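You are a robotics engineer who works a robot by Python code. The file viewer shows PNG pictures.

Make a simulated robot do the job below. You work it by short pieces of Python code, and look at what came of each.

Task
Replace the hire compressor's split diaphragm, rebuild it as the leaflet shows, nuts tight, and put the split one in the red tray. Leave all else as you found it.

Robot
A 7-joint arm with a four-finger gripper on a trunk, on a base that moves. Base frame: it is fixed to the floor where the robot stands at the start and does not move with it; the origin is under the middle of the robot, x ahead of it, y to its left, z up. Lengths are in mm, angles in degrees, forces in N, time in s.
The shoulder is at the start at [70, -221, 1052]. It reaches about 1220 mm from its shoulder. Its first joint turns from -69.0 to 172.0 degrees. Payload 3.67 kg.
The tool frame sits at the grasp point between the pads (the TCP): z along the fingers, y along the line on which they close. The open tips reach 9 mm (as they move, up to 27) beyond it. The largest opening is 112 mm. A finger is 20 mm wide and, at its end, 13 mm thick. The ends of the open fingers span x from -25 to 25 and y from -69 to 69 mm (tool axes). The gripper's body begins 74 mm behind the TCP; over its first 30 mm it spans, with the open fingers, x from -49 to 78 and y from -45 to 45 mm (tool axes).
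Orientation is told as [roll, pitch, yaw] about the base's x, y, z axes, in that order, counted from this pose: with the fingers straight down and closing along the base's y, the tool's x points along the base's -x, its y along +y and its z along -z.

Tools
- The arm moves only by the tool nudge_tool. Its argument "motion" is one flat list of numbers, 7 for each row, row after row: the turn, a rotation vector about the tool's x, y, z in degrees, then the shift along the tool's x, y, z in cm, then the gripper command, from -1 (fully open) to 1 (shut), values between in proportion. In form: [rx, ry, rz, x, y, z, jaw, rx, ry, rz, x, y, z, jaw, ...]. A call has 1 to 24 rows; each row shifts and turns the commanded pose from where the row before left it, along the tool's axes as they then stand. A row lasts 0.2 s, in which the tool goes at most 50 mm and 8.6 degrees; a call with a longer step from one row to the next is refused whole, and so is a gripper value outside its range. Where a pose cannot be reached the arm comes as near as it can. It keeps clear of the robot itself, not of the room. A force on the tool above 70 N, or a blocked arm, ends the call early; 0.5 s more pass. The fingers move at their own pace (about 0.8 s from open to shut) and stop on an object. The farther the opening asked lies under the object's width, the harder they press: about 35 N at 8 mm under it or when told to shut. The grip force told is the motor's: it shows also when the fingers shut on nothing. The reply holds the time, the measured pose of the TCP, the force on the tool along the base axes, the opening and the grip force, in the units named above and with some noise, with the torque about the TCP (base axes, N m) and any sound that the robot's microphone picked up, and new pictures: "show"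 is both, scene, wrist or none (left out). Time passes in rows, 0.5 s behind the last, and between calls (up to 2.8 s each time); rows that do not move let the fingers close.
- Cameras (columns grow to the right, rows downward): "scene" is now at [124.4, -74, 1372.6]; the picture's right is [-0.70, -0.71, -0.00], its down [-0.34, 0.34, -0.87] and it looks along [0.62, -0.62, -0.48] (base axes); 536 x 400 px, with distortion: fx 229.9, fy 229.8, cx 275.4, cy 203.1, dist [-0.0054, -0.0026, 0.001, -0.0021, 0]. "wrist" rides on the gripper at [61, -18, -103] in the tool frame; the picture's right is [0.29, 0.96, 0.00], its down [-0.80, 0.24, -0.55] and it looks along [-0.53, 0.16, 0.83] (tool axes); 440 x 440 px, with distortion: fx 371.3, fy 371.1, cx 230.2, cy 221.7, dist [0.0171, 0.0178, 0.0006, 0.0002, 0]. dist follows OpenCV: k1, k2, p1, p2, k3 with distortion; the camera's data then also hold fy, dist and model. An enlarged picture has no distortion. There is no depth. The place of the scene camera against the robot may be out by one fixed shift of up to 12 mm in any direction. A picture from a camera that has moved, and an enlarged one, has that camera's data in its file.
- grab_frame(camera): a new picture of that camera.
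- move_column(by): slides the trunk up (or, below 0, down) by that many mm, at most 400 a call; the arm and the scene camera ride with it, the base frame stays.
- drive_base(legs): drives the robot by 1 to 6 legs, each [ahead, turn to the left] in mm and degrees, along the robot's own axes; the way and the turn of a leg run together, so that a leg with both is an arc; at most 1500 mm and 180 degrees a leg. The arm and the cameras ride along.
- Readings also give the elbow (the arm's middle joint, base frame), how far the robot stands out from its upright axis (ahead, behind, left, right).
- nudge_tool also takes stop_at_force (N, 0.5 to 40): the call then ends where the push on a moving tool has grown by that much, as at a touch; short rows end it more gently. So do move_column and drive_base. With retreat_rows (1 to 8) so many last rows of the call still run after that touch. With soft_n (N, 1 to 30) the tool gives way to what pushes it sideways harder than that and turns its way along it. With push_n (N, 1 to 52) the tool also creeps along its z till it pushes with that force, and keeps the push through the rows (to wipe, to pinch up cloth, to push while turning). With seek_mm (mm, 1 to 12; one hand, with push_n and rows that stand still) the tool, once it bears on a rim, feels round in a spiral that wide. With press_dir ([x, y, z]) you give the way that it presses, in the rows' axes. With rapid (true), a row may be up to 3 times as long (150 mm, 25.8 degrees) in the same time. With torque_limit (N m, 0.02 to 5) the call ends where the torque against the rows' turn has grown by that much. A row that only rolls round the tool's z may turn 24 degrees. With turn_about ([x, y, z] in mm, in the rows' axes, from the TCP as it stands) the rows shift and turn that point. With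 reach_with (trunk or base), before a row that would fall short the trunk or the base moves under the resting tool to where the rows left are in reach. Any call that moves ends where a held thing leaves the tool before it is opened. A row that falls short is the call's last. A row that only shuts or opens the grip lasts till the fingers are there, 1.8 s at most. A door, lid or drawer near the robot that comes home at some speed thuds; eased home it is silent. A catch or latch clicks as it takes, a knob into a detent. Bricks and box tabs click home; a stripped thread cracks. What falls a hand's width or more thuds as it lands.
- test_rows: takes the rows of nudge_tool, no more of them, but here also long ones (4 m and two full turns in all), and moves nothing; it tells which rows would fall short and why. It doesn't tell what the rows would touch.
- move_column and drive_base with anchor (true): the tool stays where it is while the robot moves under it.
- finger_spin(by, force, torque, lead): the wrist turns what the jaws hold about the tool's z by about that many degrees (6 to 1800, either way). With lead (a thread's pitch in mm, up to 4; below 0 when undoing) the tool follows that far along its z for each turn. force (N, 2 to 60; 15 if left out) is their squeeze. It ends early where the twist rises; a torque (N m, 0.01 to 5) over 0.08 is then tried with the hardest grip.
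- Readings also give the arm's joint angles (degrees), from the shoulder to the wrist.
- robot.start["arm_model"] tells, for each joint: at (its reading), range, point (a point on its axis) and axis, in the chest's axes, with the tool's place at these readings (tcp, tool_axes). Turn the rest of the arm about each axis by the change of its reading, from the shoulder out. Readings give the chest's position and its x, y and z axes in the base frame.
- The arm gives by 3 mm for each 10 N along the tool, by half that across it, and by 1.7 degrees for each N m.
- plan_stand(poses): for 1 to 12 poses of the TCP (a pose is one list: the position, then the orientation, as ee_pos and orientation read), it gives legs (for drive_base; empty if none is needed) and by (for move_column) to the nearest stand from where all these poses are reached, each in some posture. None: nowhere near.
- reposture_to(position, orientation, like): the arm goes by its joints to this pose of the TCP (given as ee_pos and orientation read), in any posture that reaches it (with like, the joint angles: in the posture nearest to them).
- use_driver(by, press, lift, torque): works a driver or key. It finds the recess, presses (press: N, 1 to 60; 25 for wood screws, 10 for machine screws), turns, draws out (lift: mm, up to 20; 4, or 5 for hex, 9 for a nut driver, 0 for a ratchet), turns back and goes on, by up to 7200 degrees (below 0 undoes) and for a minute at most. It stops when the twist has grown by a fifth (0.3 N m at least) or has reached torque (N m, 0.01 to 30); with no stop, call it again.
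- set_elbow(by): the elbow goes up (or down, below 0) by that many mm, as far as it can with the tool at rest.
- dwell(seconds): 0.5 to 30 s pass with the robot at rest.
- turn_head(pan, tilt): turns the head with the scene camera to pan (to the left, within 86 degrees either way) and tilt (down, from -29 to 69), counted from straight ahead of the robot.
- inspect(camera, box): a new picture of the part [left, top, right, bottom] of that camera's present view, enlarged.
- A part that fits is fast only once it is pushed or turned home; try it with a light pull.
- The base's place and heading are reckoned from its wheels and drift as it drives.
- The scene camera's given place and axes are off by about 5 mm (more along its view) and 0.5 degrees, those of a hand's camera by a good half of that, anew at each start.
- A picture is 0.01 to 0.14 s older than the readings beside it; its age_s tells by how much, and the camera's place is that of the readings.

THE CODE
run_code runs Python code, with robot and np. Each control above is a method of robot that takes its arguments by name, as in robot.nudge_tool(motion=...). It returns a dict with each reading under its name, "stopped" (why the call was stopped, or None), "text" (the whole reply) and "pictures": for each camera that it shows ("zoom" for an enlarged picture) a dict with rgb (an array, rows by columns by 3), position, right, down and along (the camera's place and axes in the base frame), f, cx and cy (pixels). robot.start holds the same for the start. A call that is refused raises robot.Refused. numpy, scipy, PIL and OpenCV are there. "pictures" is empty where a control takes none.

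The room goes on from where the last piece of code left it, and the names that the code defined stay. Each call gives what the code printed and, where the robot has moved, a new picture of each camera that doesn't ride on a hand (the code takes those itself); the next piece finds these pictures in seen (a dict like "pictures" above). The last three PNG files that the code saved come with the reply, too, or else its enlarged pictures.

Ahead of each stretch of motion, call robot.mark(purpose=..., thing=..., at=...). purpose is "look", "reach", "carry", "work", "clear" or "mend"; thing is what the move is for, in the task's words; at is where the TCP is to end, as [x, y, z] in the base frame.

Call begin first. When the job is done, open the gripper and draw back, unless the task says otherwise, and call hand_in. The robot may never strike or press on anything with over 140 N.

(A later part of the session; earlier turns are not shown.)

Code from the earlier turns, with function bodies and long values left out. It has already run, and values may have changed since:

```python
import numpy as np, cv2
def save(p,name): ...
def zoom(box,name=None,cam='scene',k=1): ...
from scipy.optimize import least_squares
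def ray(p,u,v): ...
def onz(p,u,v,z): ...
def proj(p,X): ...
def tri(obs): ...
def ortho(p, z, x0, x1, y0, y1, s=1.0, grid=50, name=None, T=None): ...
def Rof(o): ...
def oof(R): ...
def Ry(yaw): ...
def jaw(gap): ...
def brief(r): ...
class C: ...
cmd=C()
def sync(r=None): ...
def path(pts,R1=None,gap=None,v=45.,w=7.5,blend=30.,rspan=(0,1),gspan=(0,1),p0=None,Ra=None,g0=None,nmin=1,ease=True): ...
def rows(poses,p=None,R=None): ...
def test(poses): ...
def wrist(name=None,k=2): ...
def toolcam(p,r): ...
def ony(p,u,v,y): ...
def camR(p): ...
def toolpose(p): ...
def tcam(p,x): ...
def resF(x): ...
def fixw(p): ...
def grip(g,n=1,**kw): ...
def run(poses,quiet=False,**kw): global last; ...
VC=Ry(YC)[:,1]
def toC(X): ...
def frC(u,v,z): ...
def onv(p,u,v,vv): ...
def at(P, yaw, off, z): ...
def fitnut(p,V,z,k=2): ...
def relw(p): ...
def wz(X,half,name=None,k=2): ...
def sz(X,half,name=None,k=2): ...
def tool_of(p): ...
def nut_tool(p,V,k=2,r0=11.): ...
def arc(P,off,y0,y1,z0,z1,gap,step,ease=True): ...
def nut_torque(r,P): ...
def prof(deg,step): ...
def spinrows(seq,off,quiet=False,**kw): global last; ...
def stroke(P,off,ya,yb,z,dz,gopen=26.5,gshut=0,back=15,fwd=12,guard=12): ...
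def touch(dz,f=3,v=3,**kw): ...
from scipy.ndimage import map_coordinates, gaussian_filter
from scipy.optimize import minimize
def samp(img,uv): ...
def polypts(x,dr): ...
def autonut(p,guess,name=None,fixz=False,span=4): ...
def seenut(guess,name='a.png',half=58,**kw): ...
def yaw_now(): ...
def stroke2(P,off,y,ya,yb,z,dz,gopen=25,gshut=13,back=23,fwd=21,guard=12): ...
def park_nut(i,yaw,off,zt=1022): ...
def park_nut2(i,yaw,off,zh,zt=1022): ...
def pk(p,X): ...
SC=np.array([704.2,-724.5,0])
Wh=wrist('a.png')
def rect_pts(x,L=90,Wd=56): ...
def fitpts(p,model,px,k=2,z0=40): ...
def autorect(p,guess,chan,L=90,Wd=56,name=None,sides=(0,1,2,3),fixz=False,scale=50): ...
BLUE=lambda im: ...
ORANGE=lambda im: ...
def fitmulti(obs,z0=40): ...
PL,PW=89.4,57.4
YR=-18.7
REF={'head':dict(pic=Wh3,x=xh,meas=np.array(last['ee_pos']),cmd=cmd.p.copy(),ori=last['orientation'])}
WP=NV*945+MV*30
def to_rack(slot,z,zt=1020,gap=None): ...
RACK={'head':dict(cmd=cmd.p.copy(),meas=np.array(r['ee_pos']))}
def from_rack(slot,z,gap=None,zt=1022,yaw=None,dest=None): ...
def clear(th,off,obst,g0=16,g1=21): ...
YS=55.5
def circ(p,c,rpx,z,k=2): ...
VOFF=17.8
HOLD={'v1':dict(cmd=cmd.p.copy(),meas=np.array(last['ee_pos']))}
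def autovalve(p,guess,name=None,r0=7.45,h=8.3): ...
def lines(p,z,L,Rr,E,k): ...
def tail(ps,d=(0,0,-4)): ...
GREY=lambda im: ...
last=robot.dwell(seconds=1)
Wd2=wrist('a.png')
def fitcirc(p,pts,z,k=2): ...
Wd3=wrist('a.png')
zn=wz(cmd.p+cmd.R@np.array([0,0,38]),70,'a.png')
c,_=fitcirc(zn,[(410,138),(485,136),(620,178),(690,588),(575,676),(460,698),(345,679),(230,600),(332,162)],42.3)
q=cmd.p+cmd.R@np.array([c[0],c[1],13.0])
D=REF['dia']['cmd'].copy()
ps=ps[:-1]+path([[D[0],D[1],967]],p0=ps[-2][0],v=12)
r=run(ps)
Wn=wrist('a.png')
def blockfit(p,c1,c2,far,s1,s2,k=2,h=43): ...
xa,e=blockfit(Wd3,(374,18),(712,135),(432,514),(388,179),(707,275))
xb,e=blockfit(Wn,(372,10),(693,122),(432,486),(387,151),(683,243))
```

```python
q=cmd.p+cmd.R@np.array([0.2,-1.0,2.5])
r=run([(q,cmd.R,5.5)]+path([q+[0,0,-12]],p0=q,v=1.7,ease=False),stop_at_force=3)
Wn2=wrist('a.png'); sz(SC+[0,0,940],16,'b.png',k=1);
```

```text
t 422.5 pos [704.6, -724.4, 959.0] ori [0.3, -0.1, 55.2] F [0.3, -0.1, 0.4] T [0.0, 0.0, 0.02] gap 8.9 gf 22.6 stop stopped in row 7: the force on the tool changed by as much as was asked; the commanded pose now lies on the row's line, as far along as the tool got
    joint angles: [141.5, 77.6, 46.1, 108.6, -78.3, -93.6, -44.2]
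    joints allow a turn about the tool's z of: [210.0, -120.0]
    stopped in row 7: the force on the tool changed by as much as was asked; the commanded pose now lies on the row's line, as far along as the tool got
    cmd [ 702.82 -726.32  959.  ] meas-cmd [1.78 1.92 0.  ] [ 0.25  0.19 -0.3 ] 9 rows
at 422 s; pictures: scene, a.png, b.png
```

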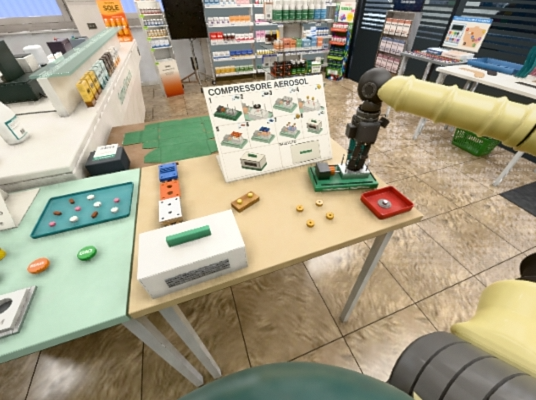

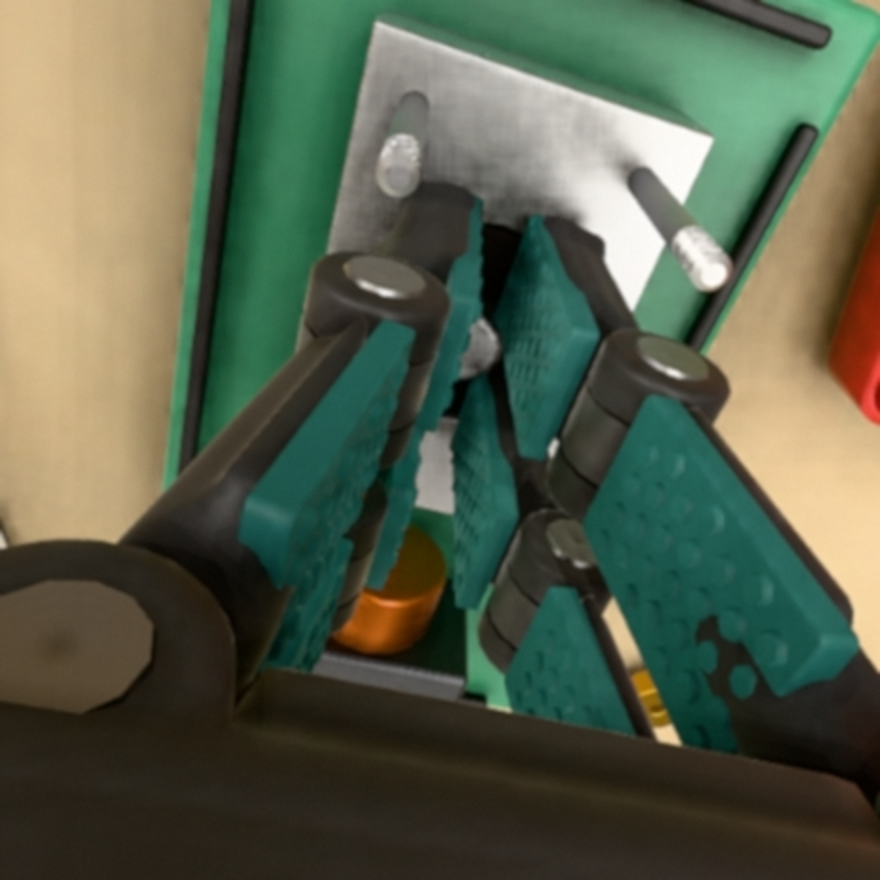

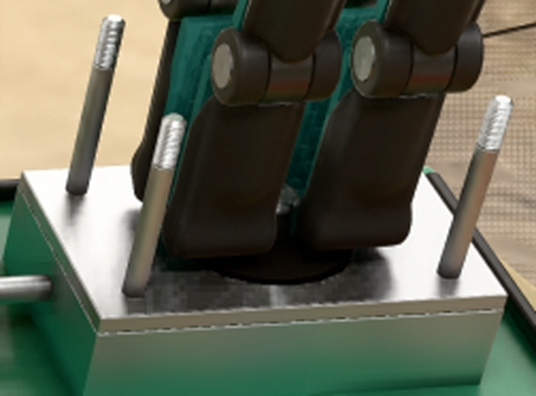

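```python
print(blockfit(Wn2,(377,18),(714,136),(434,513),(399,177),(712,274)))
robot.mark(purpose='clear',thing='the new diaphragm',at=list(cmd.p+[0,0,60]))
r=grip(26,quiet=True)
wz(cmd.p+cmd.R@np.array([0,0,25]),75,'a.png');
```

```text
(array([-0.87,  1.15, 30.09,  0.25]), array([ 0.4,  1.8,  1.6,  1.4, -1.8, -1.4,  0.3, -0.4, -1.1]))
at 423 s; pictures: scene, a.png
```

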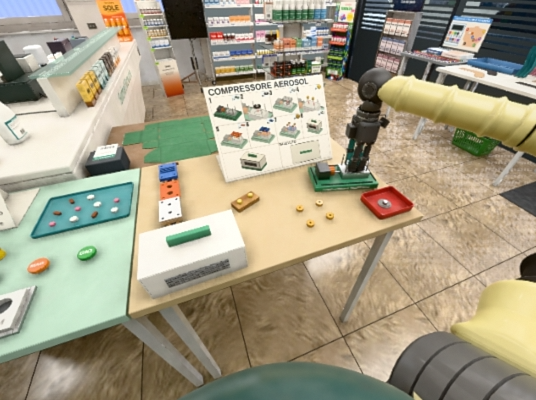

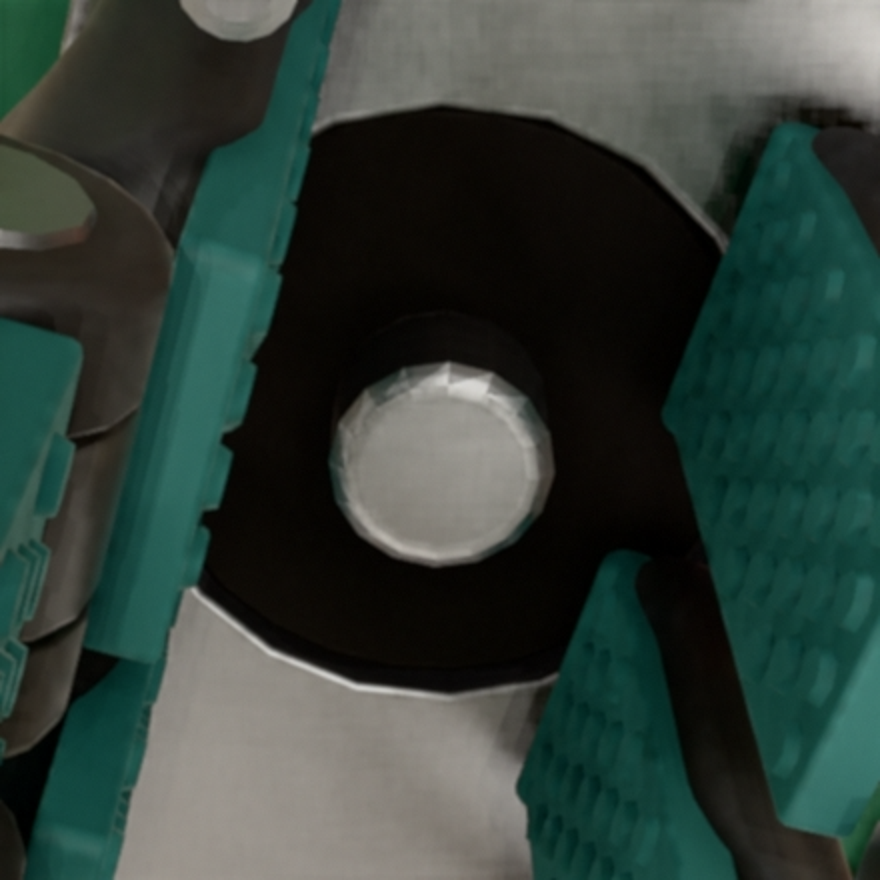

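```python
def fetch(slot,up,dz=7,gap=69):
    S=RACK[slot]['cmd'].copy(); z=S[2]; S[2]=0
    pts=[cmd.p+[0,0,up]]; bl=[min(18,up*.4)]
    if slot!='plate': pts+=[WP+[0,0,1005]]; bl+=[110]
    pts+=[S+[0,0,z+(70 if slot=='plate' else 50)],S+[0,0,z+dz+4]]; bl+=[35]
    return tail(path(pts,Ry(YR),gap=gap,blend=bl,rspan=(.12,.85),gspan=(.12,.5)))
robot.mark(purpose='reach',thing='the valve plate',at=list(RACK['plate']['cmd']))
r=run(fetch('plate',68))
STEEL=lambda im: im[...,2]*2-im[...,0]
xr,f=autorect(wrist(),[0,0,23,0],STEEL,PL,PW,name='a.png'); print(xr,f)
zE2=sz(SC+[0,0,935],16,'b.png')
```

```text
t 427.9 pos [936.9, -188.6, 928.5] ori [0.2, 0.1, -18.6] F [-0.2, -0.2, 0.3] T [-0.03, 0.01, 0.02] gap 68.9 gf 0.0 stop None
    joint angles: [128.6, 16.2, 52.6, 102.9, -54.7, -62.4, 67.5]
    joints allow a turn about the tool's z of: [140.0, -250.0]
    cmd [ 934.25 -189.48  928.5 ] meas-cmd [2.65 0.88 0.  ] [0.22 0.03 0.1 ] 21 rows
[-0.9  -0.51 22.06  0.33] 0.78
at 428 s; pictures: scene, a.png, b.png
```

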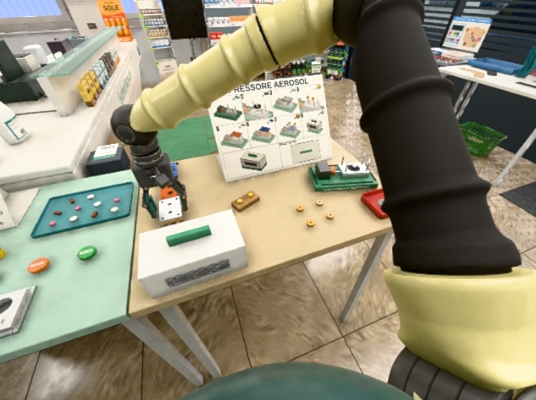

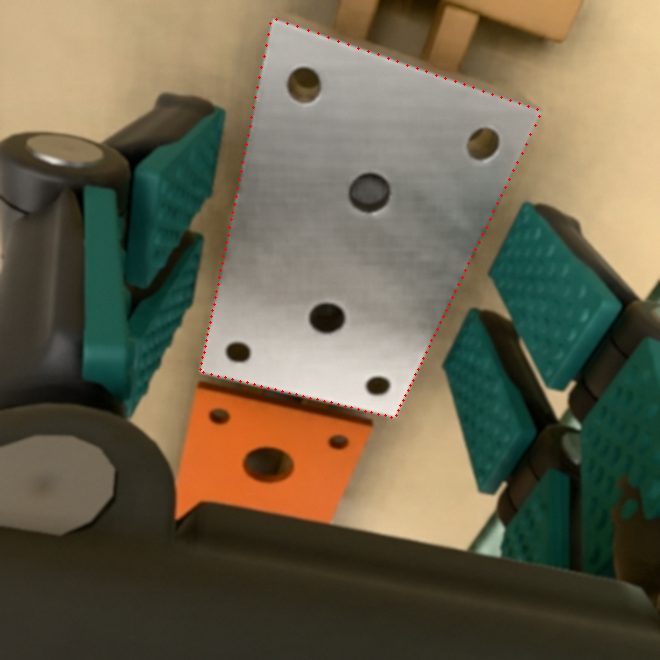

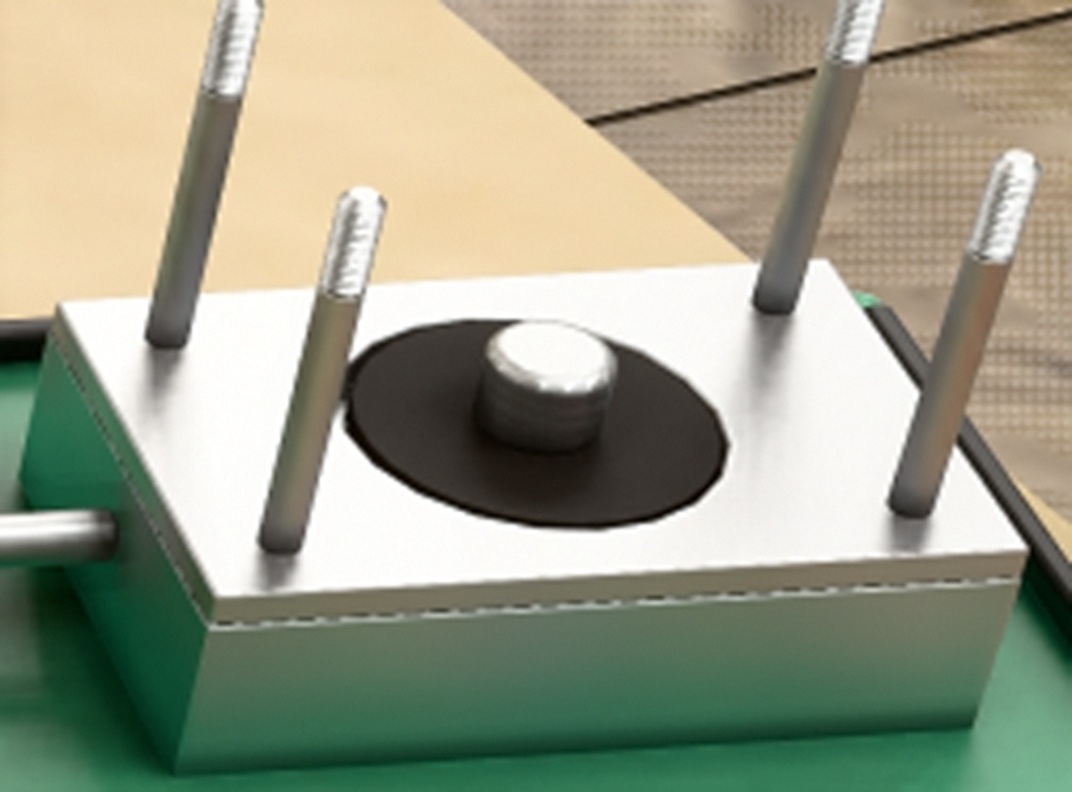

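```python
q=cmd.p+cmd.R@np.array([-1.0,-0.2,6.0])
r=run(path([q],Ry(YR-.3),gap=63,v=3)+[(q,Ry(YR-.3),48)]*4)
xin,f=autorect(wrist(),[0,0,16,0],STEEL,PL,PW); print(xin,f)
assert abs(r['finger_gap']-58)<.7 and abs(xin[0])<2.5
D=REF['plate']['cmd']+Ry(55.3)@np.r_[REF['plate']['x'][0]-xin[0],0,0]
robot.mark(purpose='carry',thing='the valve plate, onto the studs',at=list(D))
ps=tail(from_rack('plate',1014,dest=D,zt=1026,yaw=55.3))
r=run(ps)
Wq=wrist('a.png'); sz(SC+[0,0,972],20,'b.png');
```

```text
t 430.1 pos [937.3, -190.0, 921.6] ori [0.4, 0.2, -19.2] F [0.4, 0.0, 0.9] T [0.03, 0.01, -0.02] gap 58.0 gf 34.8 stop None
    mean force: [0.29, -0.5, 0.46]
    joint angles: [128.0, 16.4, 52.6, 103.1, -55.4, -62.0, 68.4]
    joints allow a turn about the tool's z of: [140.0, -250.0]
    cmd [ 935.13 -189.99  922.5 ] meas-cmd [ 2.17 -0.01 -0.9 ] [ 0.44  0.06 -0.2 ] 8 rows
[-0.07 -0.19 16.33 -0.13] 0.65
t 434.9 pos [703.0, -726.0, 1007.9] ori [0.1, -0.2, 54.9] F [-0.2, 0.3, -1.3] T [0.0, 0.01, 0.01] gap 58.0 gf 34.8 stop None
    joint angles: [144.3, 76.4, 48.0, 107.1, -75.8, -97.5, -44.1]
    joints allow a turn about the tool's z of: [220.0, -120.0]
    cmd [ 702.4  -726.44 1010.  ] meas-cmd [ 0.6   0.44 -2.1 ] [ 0.22 -0.03 -0.4 ] 20 rows
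at 435 s; pictures: scene, a.png, b.png
```

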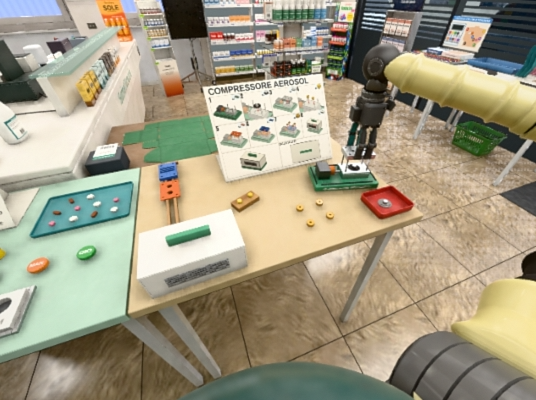

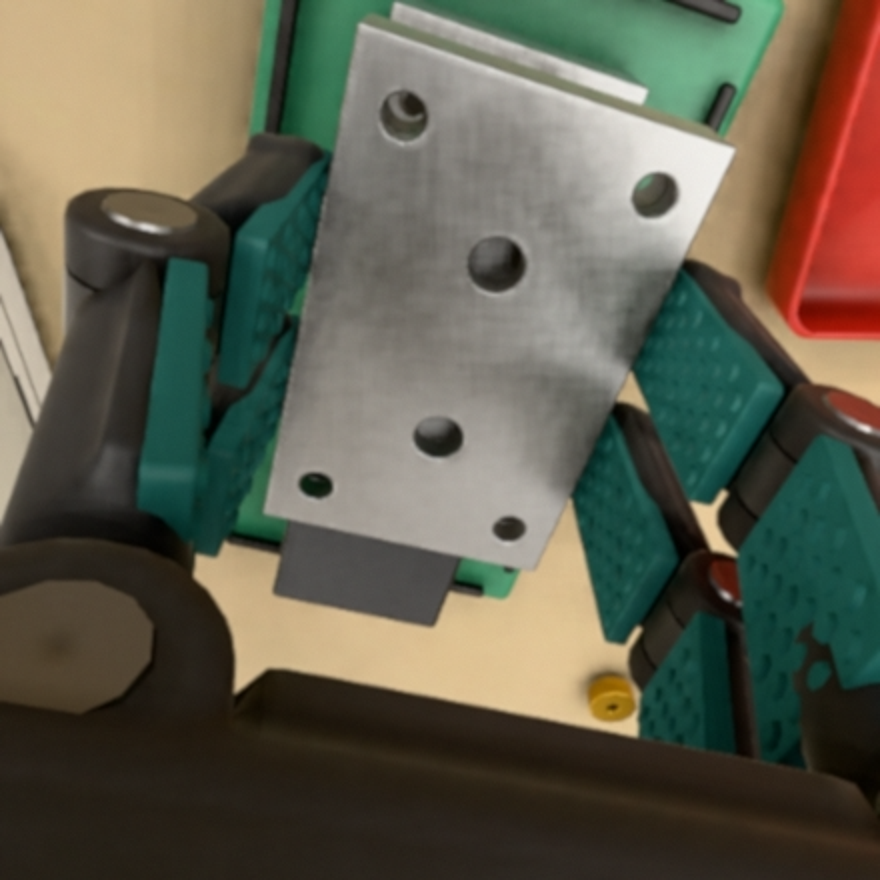

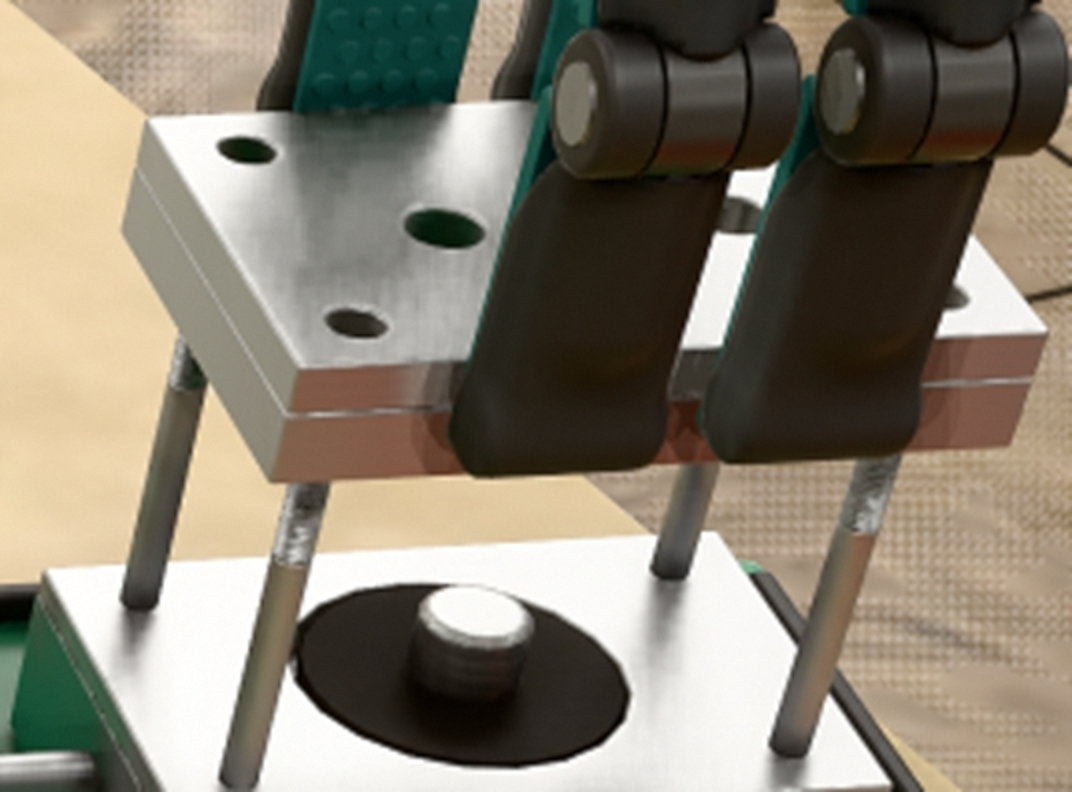

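```python
def register(pref,pcur,patches,x0):
    """patches: (u,v in the 2x ref picture, tool z there, half size mm). Gives the shift of the scene in the tool frame."""
    A=tool_of(pref); B=tool_of(pcur); g=lambda p:gaussian_filter(p['rgb'].astype(float),(.8,.8,0))
    ia,ib=g(pref),g(pcur); S=[]
    for u,v,z,h in patches:
        c=onz(A,u/2,v/2,z); t=np.linspace(-h,h,21); P=np.array([[c[0]+a,c[1]+b,z] for a in t for b in t]); a=samp(ia,proj(A,P)); a=(a-a.mean(0)).ravel(); S.append((P,a/np.linalg.norm(a)))
    def each(x):
        o=[]
        for P,a in S:
            b=samp(ib,proj(B,rect_pts(x)(P))); b=(b-b.mean(0)).ravel(); o.append(a@b/np.linalg.norm(b))
        return np.array(o)
    best=min((minimize(lambda x:-each(x).mean(),np.array(x0)+d,method='Nelder-Mead',options=dict(initial_simplex=np.array(x0)+d+np.vstack([np.zeros(4),np.diag([1,1,1.5,.5])]),xatol=.01,fatol=1e-5)) for d in np.array([[0,0,0,0],[2,0,0,0],[-2,0,0,0],[0,2,0,0],[0,-2,0,0]])),key=lambda s:s.fun)
    return best.x,each(best.x)
PATCH=[(733,80,103,5),(765,25,105.5,6),(275,60,104,8),(284,578,70,3),(434,608,70,3),(495,583,105,4)]
STUD_H=np.array([1.7,0.9,38.3,-0.15])
def studs_now(p,dz):
    x,c=register(Wh,p,PATCH,[0,0,dz,0]); s=np.r_[rect_pts(x)(STUD_H[None,:3])[0],STUD_H[3]+x[3]]; return s,c
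print(studs_now(Wq,-2))
T=tool_of(Wq)
for z in (79,80.5): a,b=onz(T,395/2,3/2,z),onz(T,647/2,92/2,z); print(z,(a+b)/2-[PL/2,0,0],np.linalg.norm(a-b),np.degrees(np.arctan2(-(b-a)[0],(b-a)[1])))
print([onz(T,u/2,v/2,16.3)[:2] for u,v in [(403,115),(655,194),(316,484),(508,527)]])
for nm in ('head','gasket','plate'): print(nm,REF[nm]['meas'],REF[nm]['ori'],REF[nm]['x'])
zoom([175,30,230,85],'a.png',cam='wrist',k=1);
```

```text
(array([-1.15,  0.38, 36.42, -0.08]), array([1.  , 0.99, 1.  , 1.  , 1.  , 1.  ]))
79 [-1.55 -0.   79.  ] 56.985255801730894 0.2787954954522292
80.5 [-1.66  0.14 80.5 ] 57.46162822154918 0.2787954954522294
[array([ 34.97, -20.12]), array([35.25, 19.75]), array([-35.09, -19.88]), array([-34.41,  19.65])]
head [ 703.8 -726.   978.6] [0.3, -0.3, 54.9] [ 0.88 -0.24 16.88  0.  ]
gasket [ 703.7 -725.4  970.6] [0.3, -0.3, 55.1] [-0.24 -0.35 21.07  0.17]
plate [ 703.6 -725.8  959.3] [0.3, -0.2, 54.9] [ 0.34 -0.26 16.03 -0.02]
at 435 s; pictures: a.png
```

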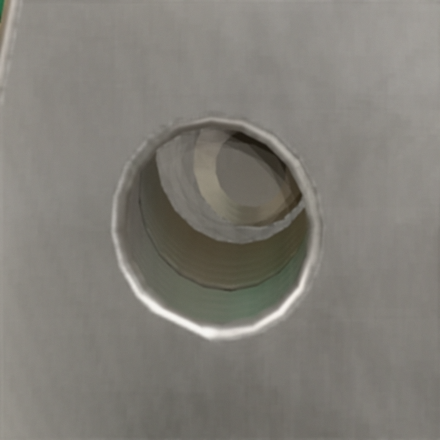

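```python
zs_=zoom([175,30,230,85],cam='wrist'); print(onz(tool_of(zs_),251,170,36.4))
q=cmd.p+cmd.R@np.array([-1.2,0.4,1.5]); z0=last['ee_pos'][2]
r=run([(q,cmd.R,48)]+path([q+[0,0,-9]],p0=q,v=2,ease=False),stop_at_force=5); print('down',z0-r['ee_pos'][2])
print(studs_now(wrist('a.png',k=1),-12))
```

```text
[ 33.52 -19.53  36.4 ]
t 436.4 pos [702.3, -723.2, 998.6] ori [0.1, -0.2, 54.9] F [-0.3, 0.2, -2.5] T [0.0, 0.01, 0.01] gap 58.0 gf 34.4 stop None
    joint angles: [143.9, 76.6, 47.5, 107.6, -76.3, -96.6, -43.9]
    joints allow a turn about the tool's z of: [210.0, -120.0]
    cmd [ 702.76 -725.23  999.5 ] meas-cmd [-0.46  2.03 -0.9 ] [ 0.22 -0.03 -0.4 ] 6 rows
down 9.299999999999955
(array([ 0.33, -0.43, 26.28, -0.11]), array([0.99, 0.99, 1.  , 1.  , 1.  , 1.  ]))
at 436 s; pictures: scene, a.png
```

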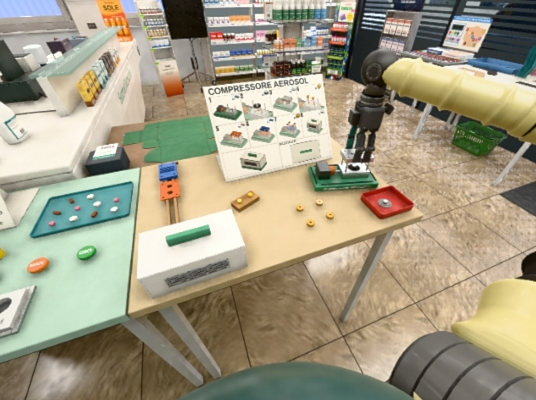

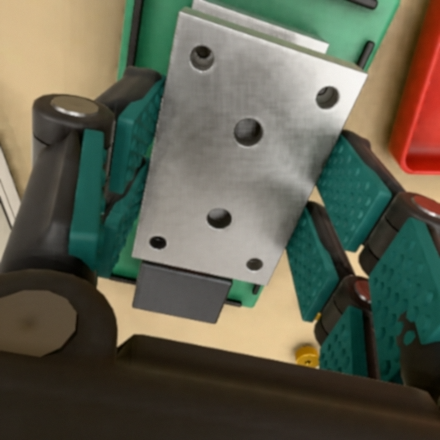

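```python
q=cmd.p+[0,0,-32]; z0=last['ee_pos'][2]
r=run(path([q],v=5,ease=False)+path([q+[0,0,-10]],p0=q,v=2,ease=False),stop_at_force=7); print('down',z0-r['ee_pos'][2])
wrist('a.png',k=1); sz(SC+[0,0,945]+VC*10,18,'b.png');
```

```text
t 439.5 pos [702.9, -723.8, 961.6] ori [0.1, 0.1, 54.9] F [-1.8, -1.1, -0.6] T [-0.06, 0.15, -0.01] gap 58.0 gf 34.3 stop stopped in row 13: the force on the tool changed by as much as was asked; the commanded pose now lies on the row's line, as far along as the tool got
    joint angles: [142.3, 77.3, 45.5, 108.8, -78.2, -93.6, -43.6]
    joints allow a turn about the tool's z of: [210.0, -120.0]
    stopped in row 13: the force on the tool changed by as much as was asked; the commanded pose now lies on the row's line, as far along as the tool got
    cmd [ 702.76 -725.23  961.6 ] meas-cmd [0.14 1.43 0.  ] [-0.02  0.14 -0.4 ] 13 rows
down 37.0
at 440 s; pictures: scene, a.png, b.png
```

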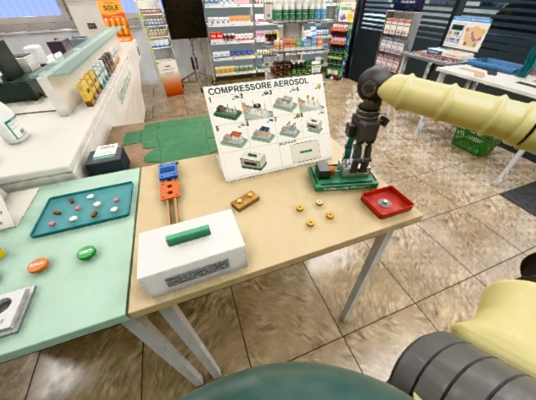

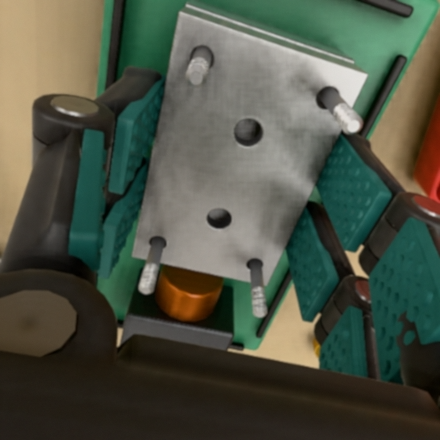

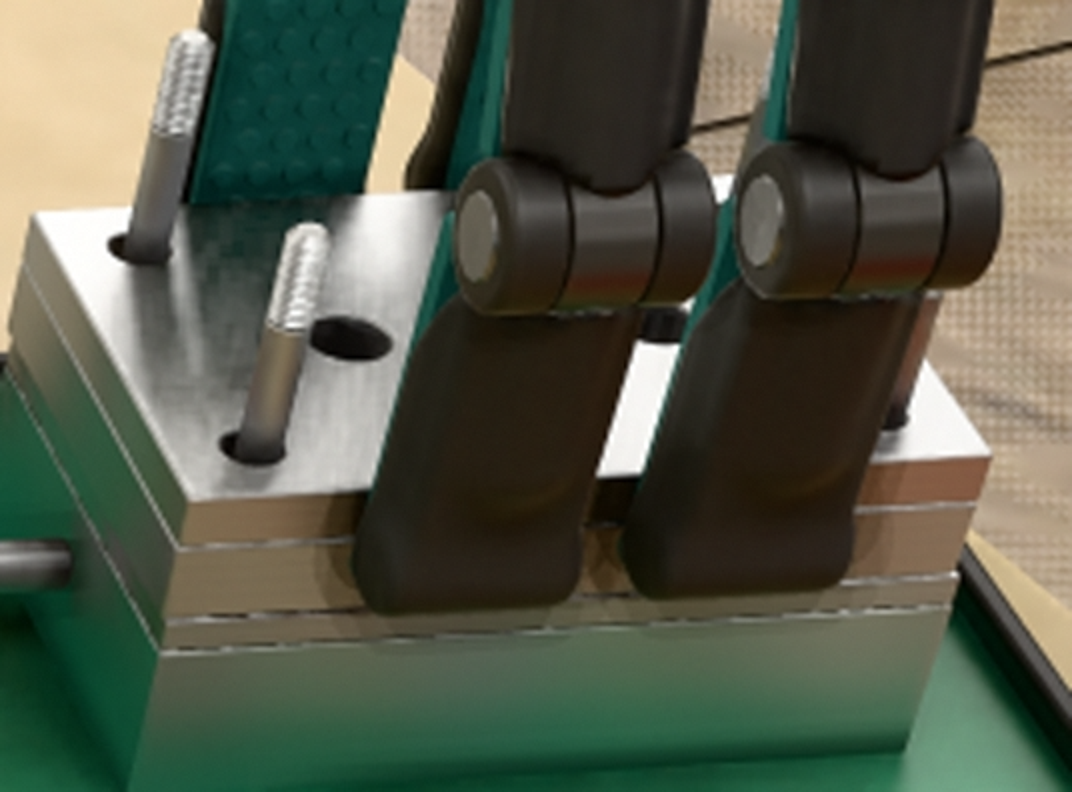

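```python
q=cmd.p+cmd.R@np.array([1.2,-0.3,0.3])
r=run([(q,cmd.R,48)]*2)
robot.mark(purpose='clear',thing='the valve plate',at=list(cmd.p+[0,0,60]))
r=grip(68)
Wp4=wrist('a.png'); xp,f=autorect(Wp4,[0,0,16,0],GREY,PL,PW); print(xp,f); PLATE_cmd=cmd.p+cmd.R@xp[:3]; PLATE_meas=np.array(r['ee_pos'])+cmd.R@xp[:3]; print(PLATE_cmd,PLATE_meas)
```

```text
t 440.1 pos [702.9, -724.7, 962.2] ori [0.2, -0.1, 54.9] F [-0.2, 0.5, -1.1] T [0.0, 0.06, -0.03] gap 58.0 gf 34.6 stop None
    joint angles: [142.3, 77.5, 45.5, 108.7, -78.1, -93.6, -43.8]
    joints allow a turn about the tool's z of: [210.0, -120.0]
    cmd [ 702.32 -726.39  961.3 ] meas-cmd [0.58 1.69 0.9 ] [ 0.2   0.11 -0.4 ] 2 rows
t 440.7 pos [702.8, -724.0, 960.7] ori [0.2, -0.1, 54.9] F [0.4, -0.6, 0.7] T [0.02, 0.02, -0.01] gap 67.9 gf 0.2 stop None
    mean force: [0.25, 0.1, -0.24]
    joint angles: [142.3, 77.5, 45.5, 108.8, -78.1, -93.6, -43.7]
    joints allow a turn about the tool's z of: [210.0, -120.0]
    cmd [ 702.32 -726.39  961.3 ] meas-cmd [ 0.48  2.39 -0.6 ] [ 0.2   0.11 -0.4 ] 1 rows
[ 0.24 -0.71 16.02  0.  ] 0.75
[ 702.76 -726.99  945.28] [ 703.25 -724.6   944.68]
at 441 s; pictures: scene, a.png
```

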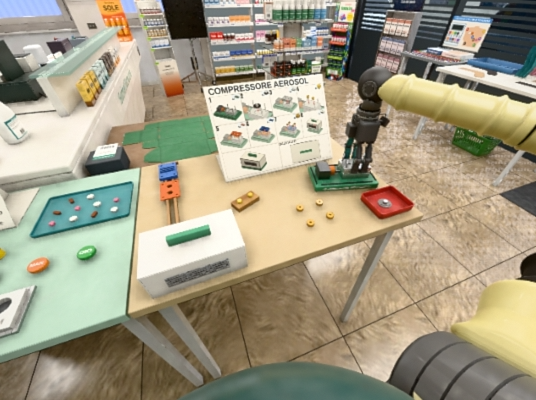

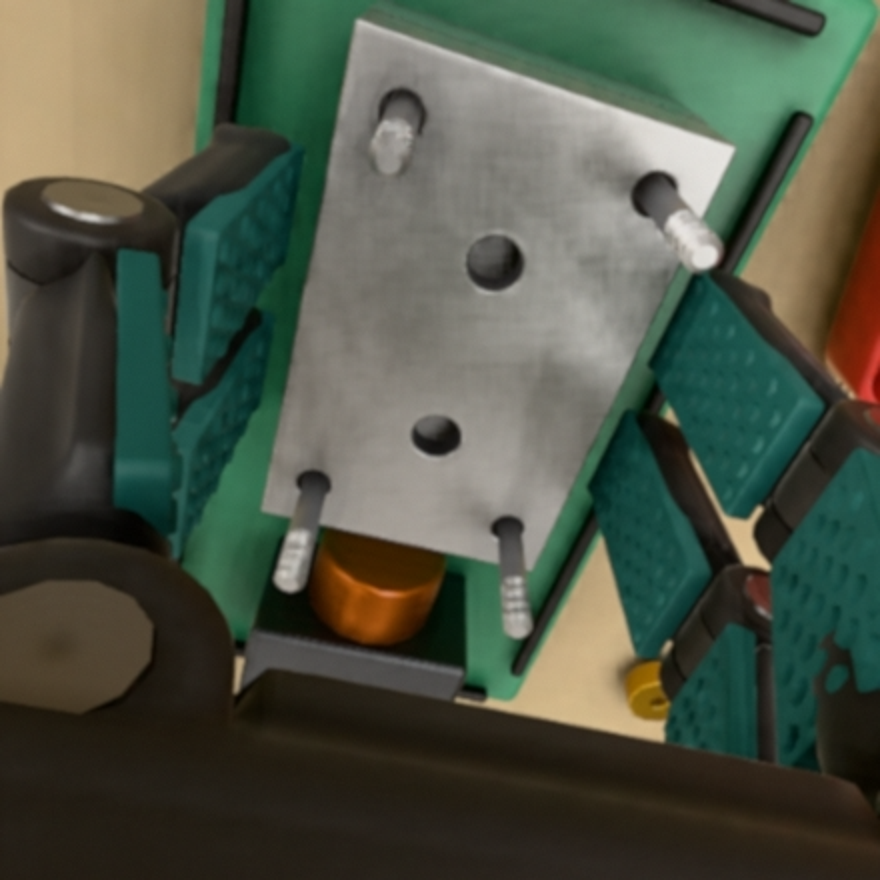

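```python
T=tool_of(Wp4); VH=[onz(T,495/2,262/2,16.02),onz(T,436/2,435/2,16.02)]; print(VH)
H=HOLD['v2']['cmd']
robot.mark(purpose='reach',thing='the right yellow valve',at=list(H))
r=run(tail(path([cmd.p+[0,0,66],[H[0]-4,H[1]-10,1000],H+[0,0,12]],Ry(YS),gap=23,blend=[18,40],gspan=(.25,.7))))
zv=wz(cmd.p+cmd.R@np.array([17.8,0,29.5]),60,'a.png')
```

```text
[array([18.  , -0.43, 16.02]), array([-16.97,  -0.51,  16.02])]
t 445.0 pos [848.8, -345.7, 933.6] ori [0.1, -0.3, 55.2] F [-0.2, 0.4, -0.3] T [-0.03, 0.01, 0.04] gap 22.8 gf 0.1 stop None
    joint angles: [128.9, 38.8, 54.3, 115.7, -65.9, -70.3, -8.3]
    joints allow a turn about the tool's z of: [250.0, -170.0]
    cmd [ 846.52 -345.21  932.6 ] meas-cmd [ 2.28 -0.49  1.  ] [ 0.3  -0.09 -0.3 ] 17 rows
at 445 s; pictures: scene, a.png
```

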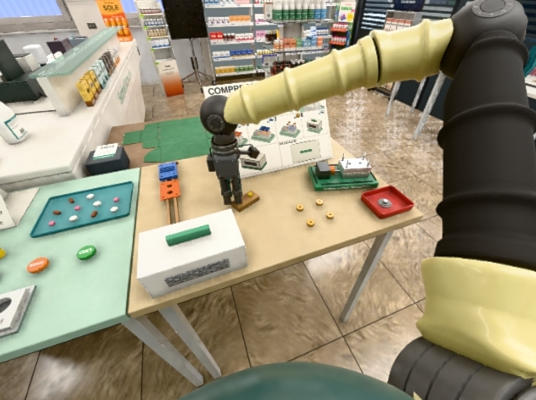

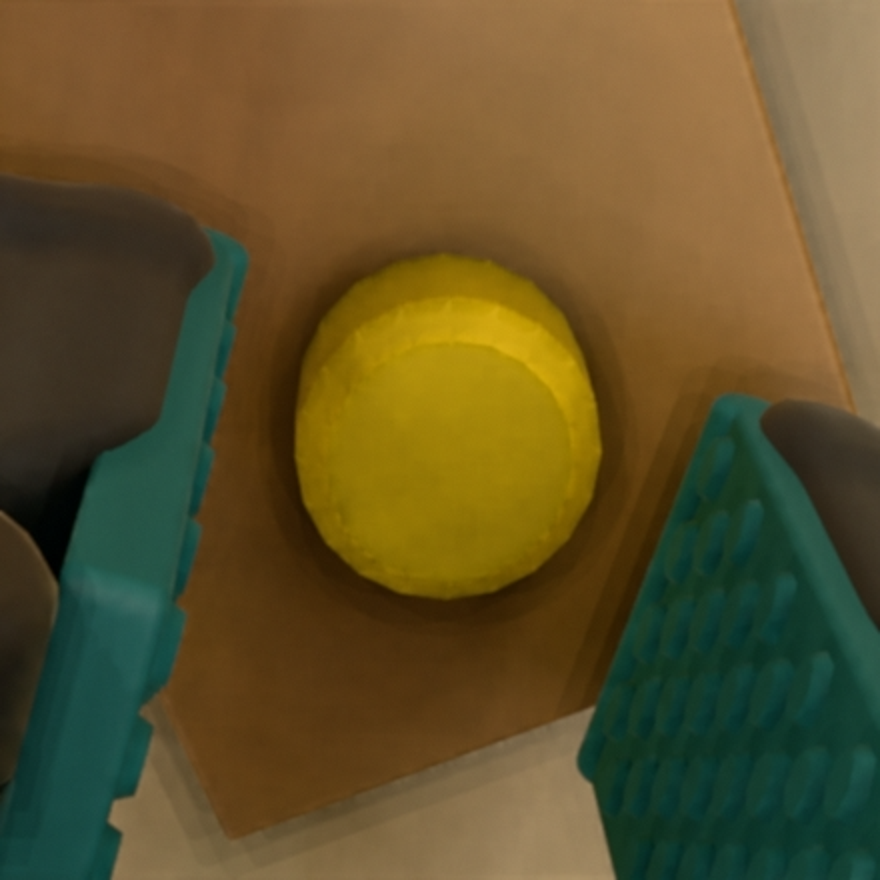

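```python
c,rad=circ(zv,(448,447),153,30); print(c,rad); assert np.abs(c[:2]-[VOFF,0]).max()<2
q=cmd.p+cmd.R@np.array([c[0]-VOFF,c[1],8.5])
r=run(path([q],v=3.5)+[(q,cmd.R,10.5)]*3); assert abs(r['finger_gap']-15.2)<.6
zvh=wz(cmd.p+cmd.R@np.array([17.5,0,21]),60,'a.png')
D=PLATE_cmd+[0,0,30]
robot.mark(purpose='carry',thing='the right valve, into the plate',at=list(D))
ps=path([cmd.p+[0,0,9]],v=4,ease=False)
ps+=path([cmd.p+[0,0,95],[D[0],D[1],1032],[D[0],D[1],1008]],p0=ps[-1][0],blend=[50,18])[:-1]
ps+=path([D+[0,0,10]],p0=ps[-1][0],v=8)
r=run(ps)
Wv2=wrist('b.png')
```

```text
[17.25  0.63 30.  ] 7.496177257039169
t 447.0 pos [847.9, -344.3, 924.6] ori [0.1, -0.3, 55.2] F [0.3, -0.2, 0.1] T [0.0, 0.0, -0.04] gap 15.3 gf 13.8 stop None
    mean force: [-0.16, -0.13, 0.9]
    joint angles: [128.6, 38.6, 53.8, 116.1, -66.5, -69.4, -7.9]
    joints allow a turn about the tool's z of: [250.0, -170.0]
    cmd [ 846.31 -344.4   924.1 ] meas-cmd [1.59 0.1  0.5 ] [ 0.3  -0.09 -0.3 ] 7 rows
t 451.7 pos [702.7, -725.2, 984.8] ori [0.0, -0.1, 55.3] F [0.4, -0.7, 1.3] T [-0.02, 0.01, -0.01] gap 15.3 gf 13.5 stop None
    joint angles: [144.9, 76.6, 44.9, 107.9, -76.7, -95.1, -44.4]
    joints allow a turn about the tool's z of: [320.0, -120.0]
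    cmd [ 702.76 -726.99  985.28] meas-cmd [-0.06  1.79 -0.48] [ 0.08 -0.06 -0.2 ] 22 rows
at 452 s; pictures: scene, a.png, b.png
```

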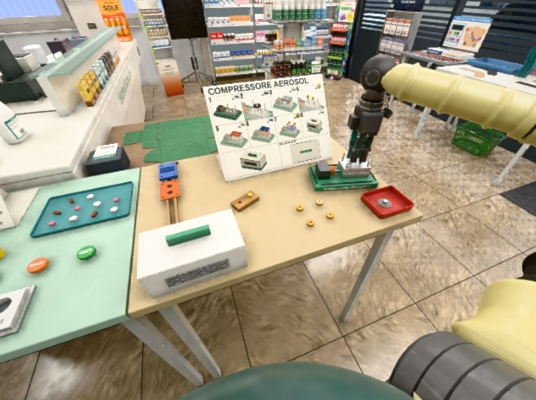

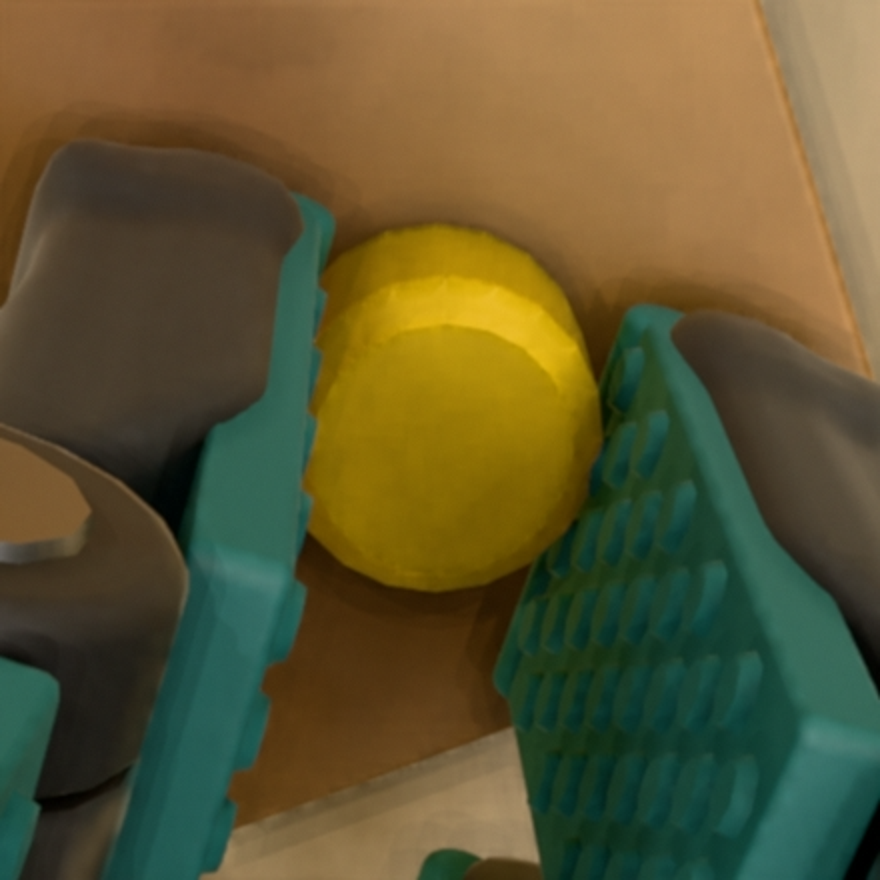

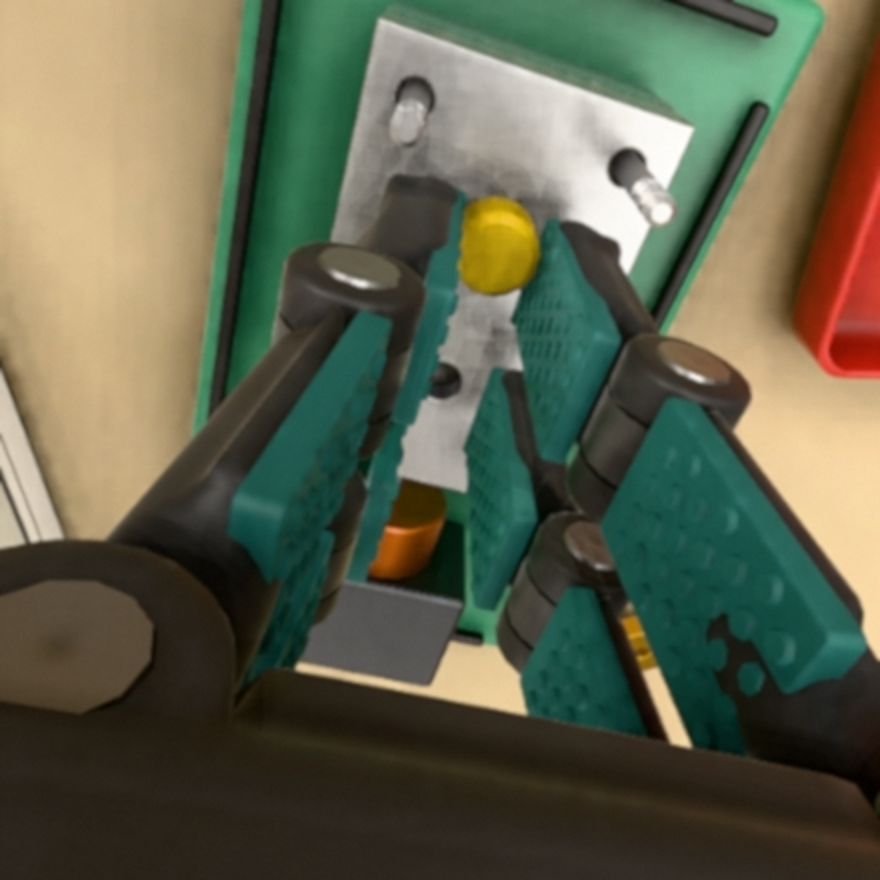

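```python
print(circ(zvh,(441,432),160,21.5))
T=tool_of(Wv2)
x,e=fitpts(Wv2,[list(onz(tool_of(Wp4),u/2,v/2,16.02)[:2])+[0] for u,v in [(356,19),(736,148),(436,435),(402,113),(655,194)]],[(378,18),(695,128),(442,380),(414,97),(627,167)]); print(x,e,rect_pts(x)(np.array([[VH[0][0],VH[0][1],0]])))
x2,c=register(Wp4,Wv2,[(362,32,16.02,3),(722,155,16.02,3),(441,435,16.02,4.5),(410,541,16.02,3),(335,130,16.02,3),(690,235,16.02,2.5)],[0,0,24,0]); print(x2,c,rect_pts(x2)(VH[0][None]))
```

```text
(array([17.54,  0.07, 21.5 ]), np.float64(7.446329639754356))
[-1.5   0.77 40.3   0.14] 0.4 [[16.5   0.38 40.3 ]]
[-1.6   0.58 24.52  0.41] [0.99 1.   0.86 1.   0.99 0.83] [[16.41  0.28 40.54]]
at 452 s; pictures: none, as the robot has not moved
```

```python
q=cmd.p+cmd.R@np.array([-1.1,0.3,1.5]); z0=last['ee_pos'][2]
r=run([(q,cmd.R,10.5)]+path([q+[0,0,-13]],p0=q,v=1.7,ease=False),stop_at_force=2.5); print('down',z0-r['ee_pos'][2])
Wv3=wrist('a.png',k=1)
PP=[(362,32,16.02,3),(722,155,16.02,3),(441,435,16.02,4.5),(410,541,16.02,3),(335,130,16.02,3)]
x2,c=register(Wp4,Wv3,PP,[0,0,15,0]); print(x2,c,rect_pts(x2)(VH[0][None]))
```

```text
t 453.3 pos [703.0, -725.8, 977.3] ori [0.0, -0.1, 55.3] F [0.4, 0.0, 0.2] T [0.03, 0.02, 0.0] gap 15.3 gf 13.6 stop stopped in row 5: the force on the tool changed by as much as was asked; the commanded pose now lies on the row's line, as far along as the tool got
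    joint angles: [144.7, 76.7, 44.5, 108.2, -77.0, -94.5, -44.3]
    joints allow a turn about the tool's z of: [320.0, -120.0]
    stopped in row 5: the force on the tool changed by as much as was asked; the commanded pose now lies on the row's line, as far along as the tool got
    cmd [ 703.14 -725.91  977.3 ] meas-cmd [-0.14  0.11  0.  ] [ 0.08 -0.06 -0.2 ] 9 rows
down 7.5
[-0.34  0.24 17.96  0.14] [0.99 0.99 0.83 1.   0.99] [[17.67 -0.15 33.98]]
at 453 s; pictures: scene, a.png
```

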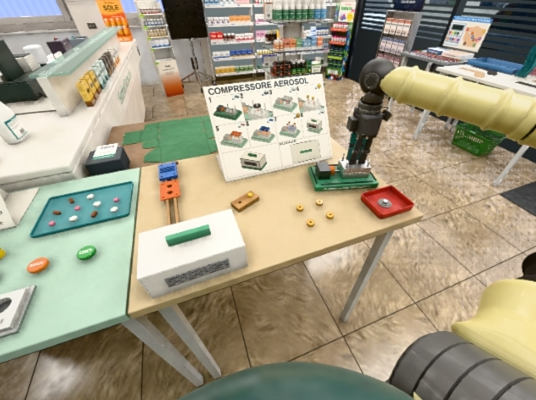

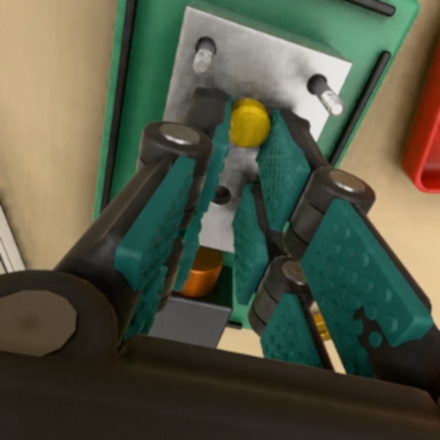

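```python
z0=last['ee_pos'][2]
r=run(path([cmd.p+[0,0,-8]],v=1.4,ease=False),stop_at_force=5); print('down',z0-r['ee_pos'][2])
Wv3=wrist()
x2,c=register(Wp4,Wv3,PP,[0,0,15,0]); print(x2,c,rect_pts(x2)(VH[0][None]))
wz(cmd.p+cmd.R@np.array([17.5,0,21]),60,'a.png');
```

```text
t 455.1 pos [703.7, -726.7, 974.8] ori [0.0, -0.1, 55.3] F [1.5, 2.0, 1.6] T [0.03, 0.02, 0.0] gap 15.3 gf 13.4 stop stopped in row 6: the force on the tool changed by as much as was asked; the commanded pose now lies on the row's line, as far along as the tool got
    joint angles: [144.5, 76.8, 44.3, 108.2, -77.1, -94.2, -44.4]
    joints allow a turn about the tool's z of: [320.0, -120.0]
    stopped in row 6: the force on the tool changed by as much as was asked; the commanded pose now lies on the row's line, as far along as the tool got
    cmd [ 703.14 -725.91  974.8 ] meas-cmd [ 0.56 -0.79  0.  ] [ 0.08 -0.06 -0.2 ] 6 rows
down 2.5
[-0.65  0.7  14.32 -0.05] [0.99 0.99 0.85 1.   0.99] [[17.35  0.26 30.34]]
at 455 s; pictures: scene, a.png
```

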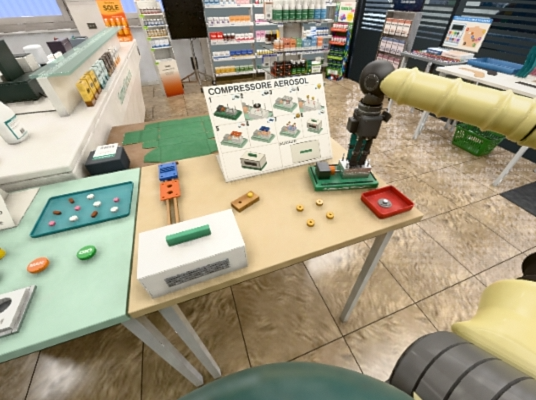

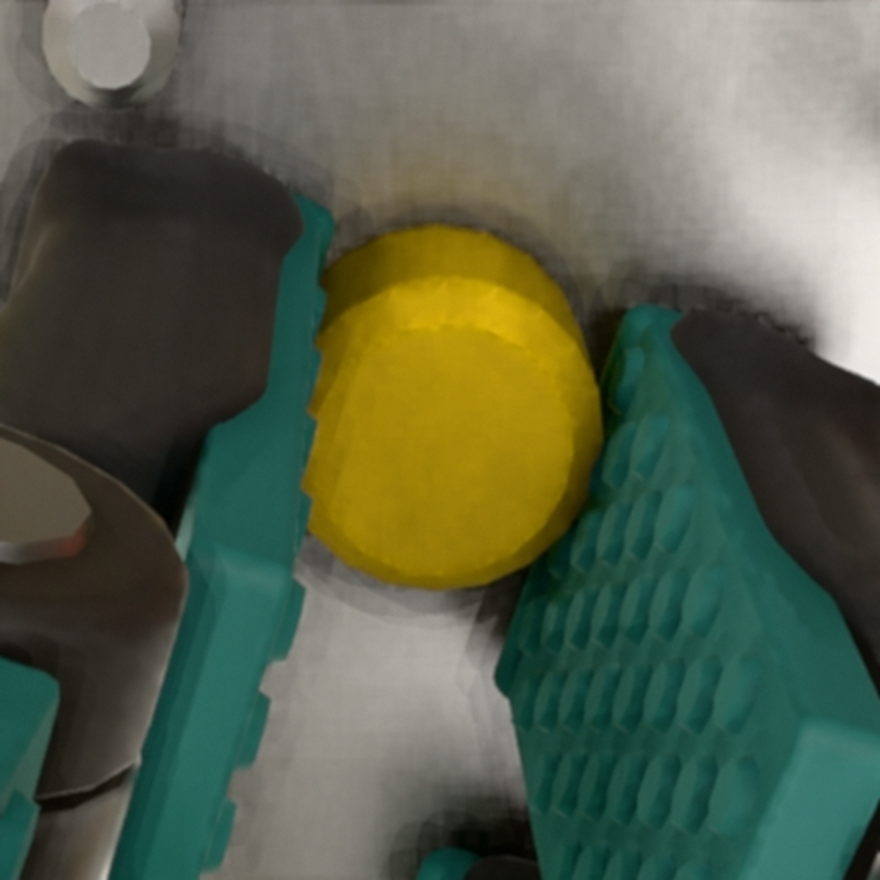

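```python
print(register(Wp4,REF['v2']['full'],PP,[0,0,15,0]))
robot.mark(purpose='clear',thing='the right valve',at=list(cmd.p+[0,0,50]))
r=grip(23,quiet=True); SEAT2=cmd.p.copy()
H=HOLD['v1']['cmd']
robot.mark(purpose='reach',thing='the left yellow valve',at=list(H))
r=run(tail(path([cmd.p+[0,0,55],[H[0]-4,H[1]-10,1000],H+[0,0,12]],Ry(YS),gap=23,blend=[18,40])))
zv=wz(cmd.p+cmd.R@np.array([17.8,0,29.5]),60,'a.png'); sz(SC+[0,0,955],18,'b.png',k=1);
```

```text
(array([-0.42, -0.03, 15.17,  0.16]), array([0.99, 1.  , 0.84, 1.  , 0.99]))
t 458.9 pos [852.4, -386.3, 934.6] ori [0.1, -0.1, 55.3] F [0.5, 0.4, 0.4] T [-0.01, 0.02, 0.01] gap 23.4 gf 0.0 stop None
    joint angles: [130.0, 41.5, 52.0, 114.4, -66.0, -71.1, -12.6]
    joints allow a turn about the tool's z of: [250.0, -160.0]
    cmd [ 849.87 -386.19  931.8 ] meas-cmd [ 2.53 -0.11  2.8 ] [ 0.14  0.03 -0.2 ] 16 rows
at 459 s; pictures: scene, a.png, b.png
```

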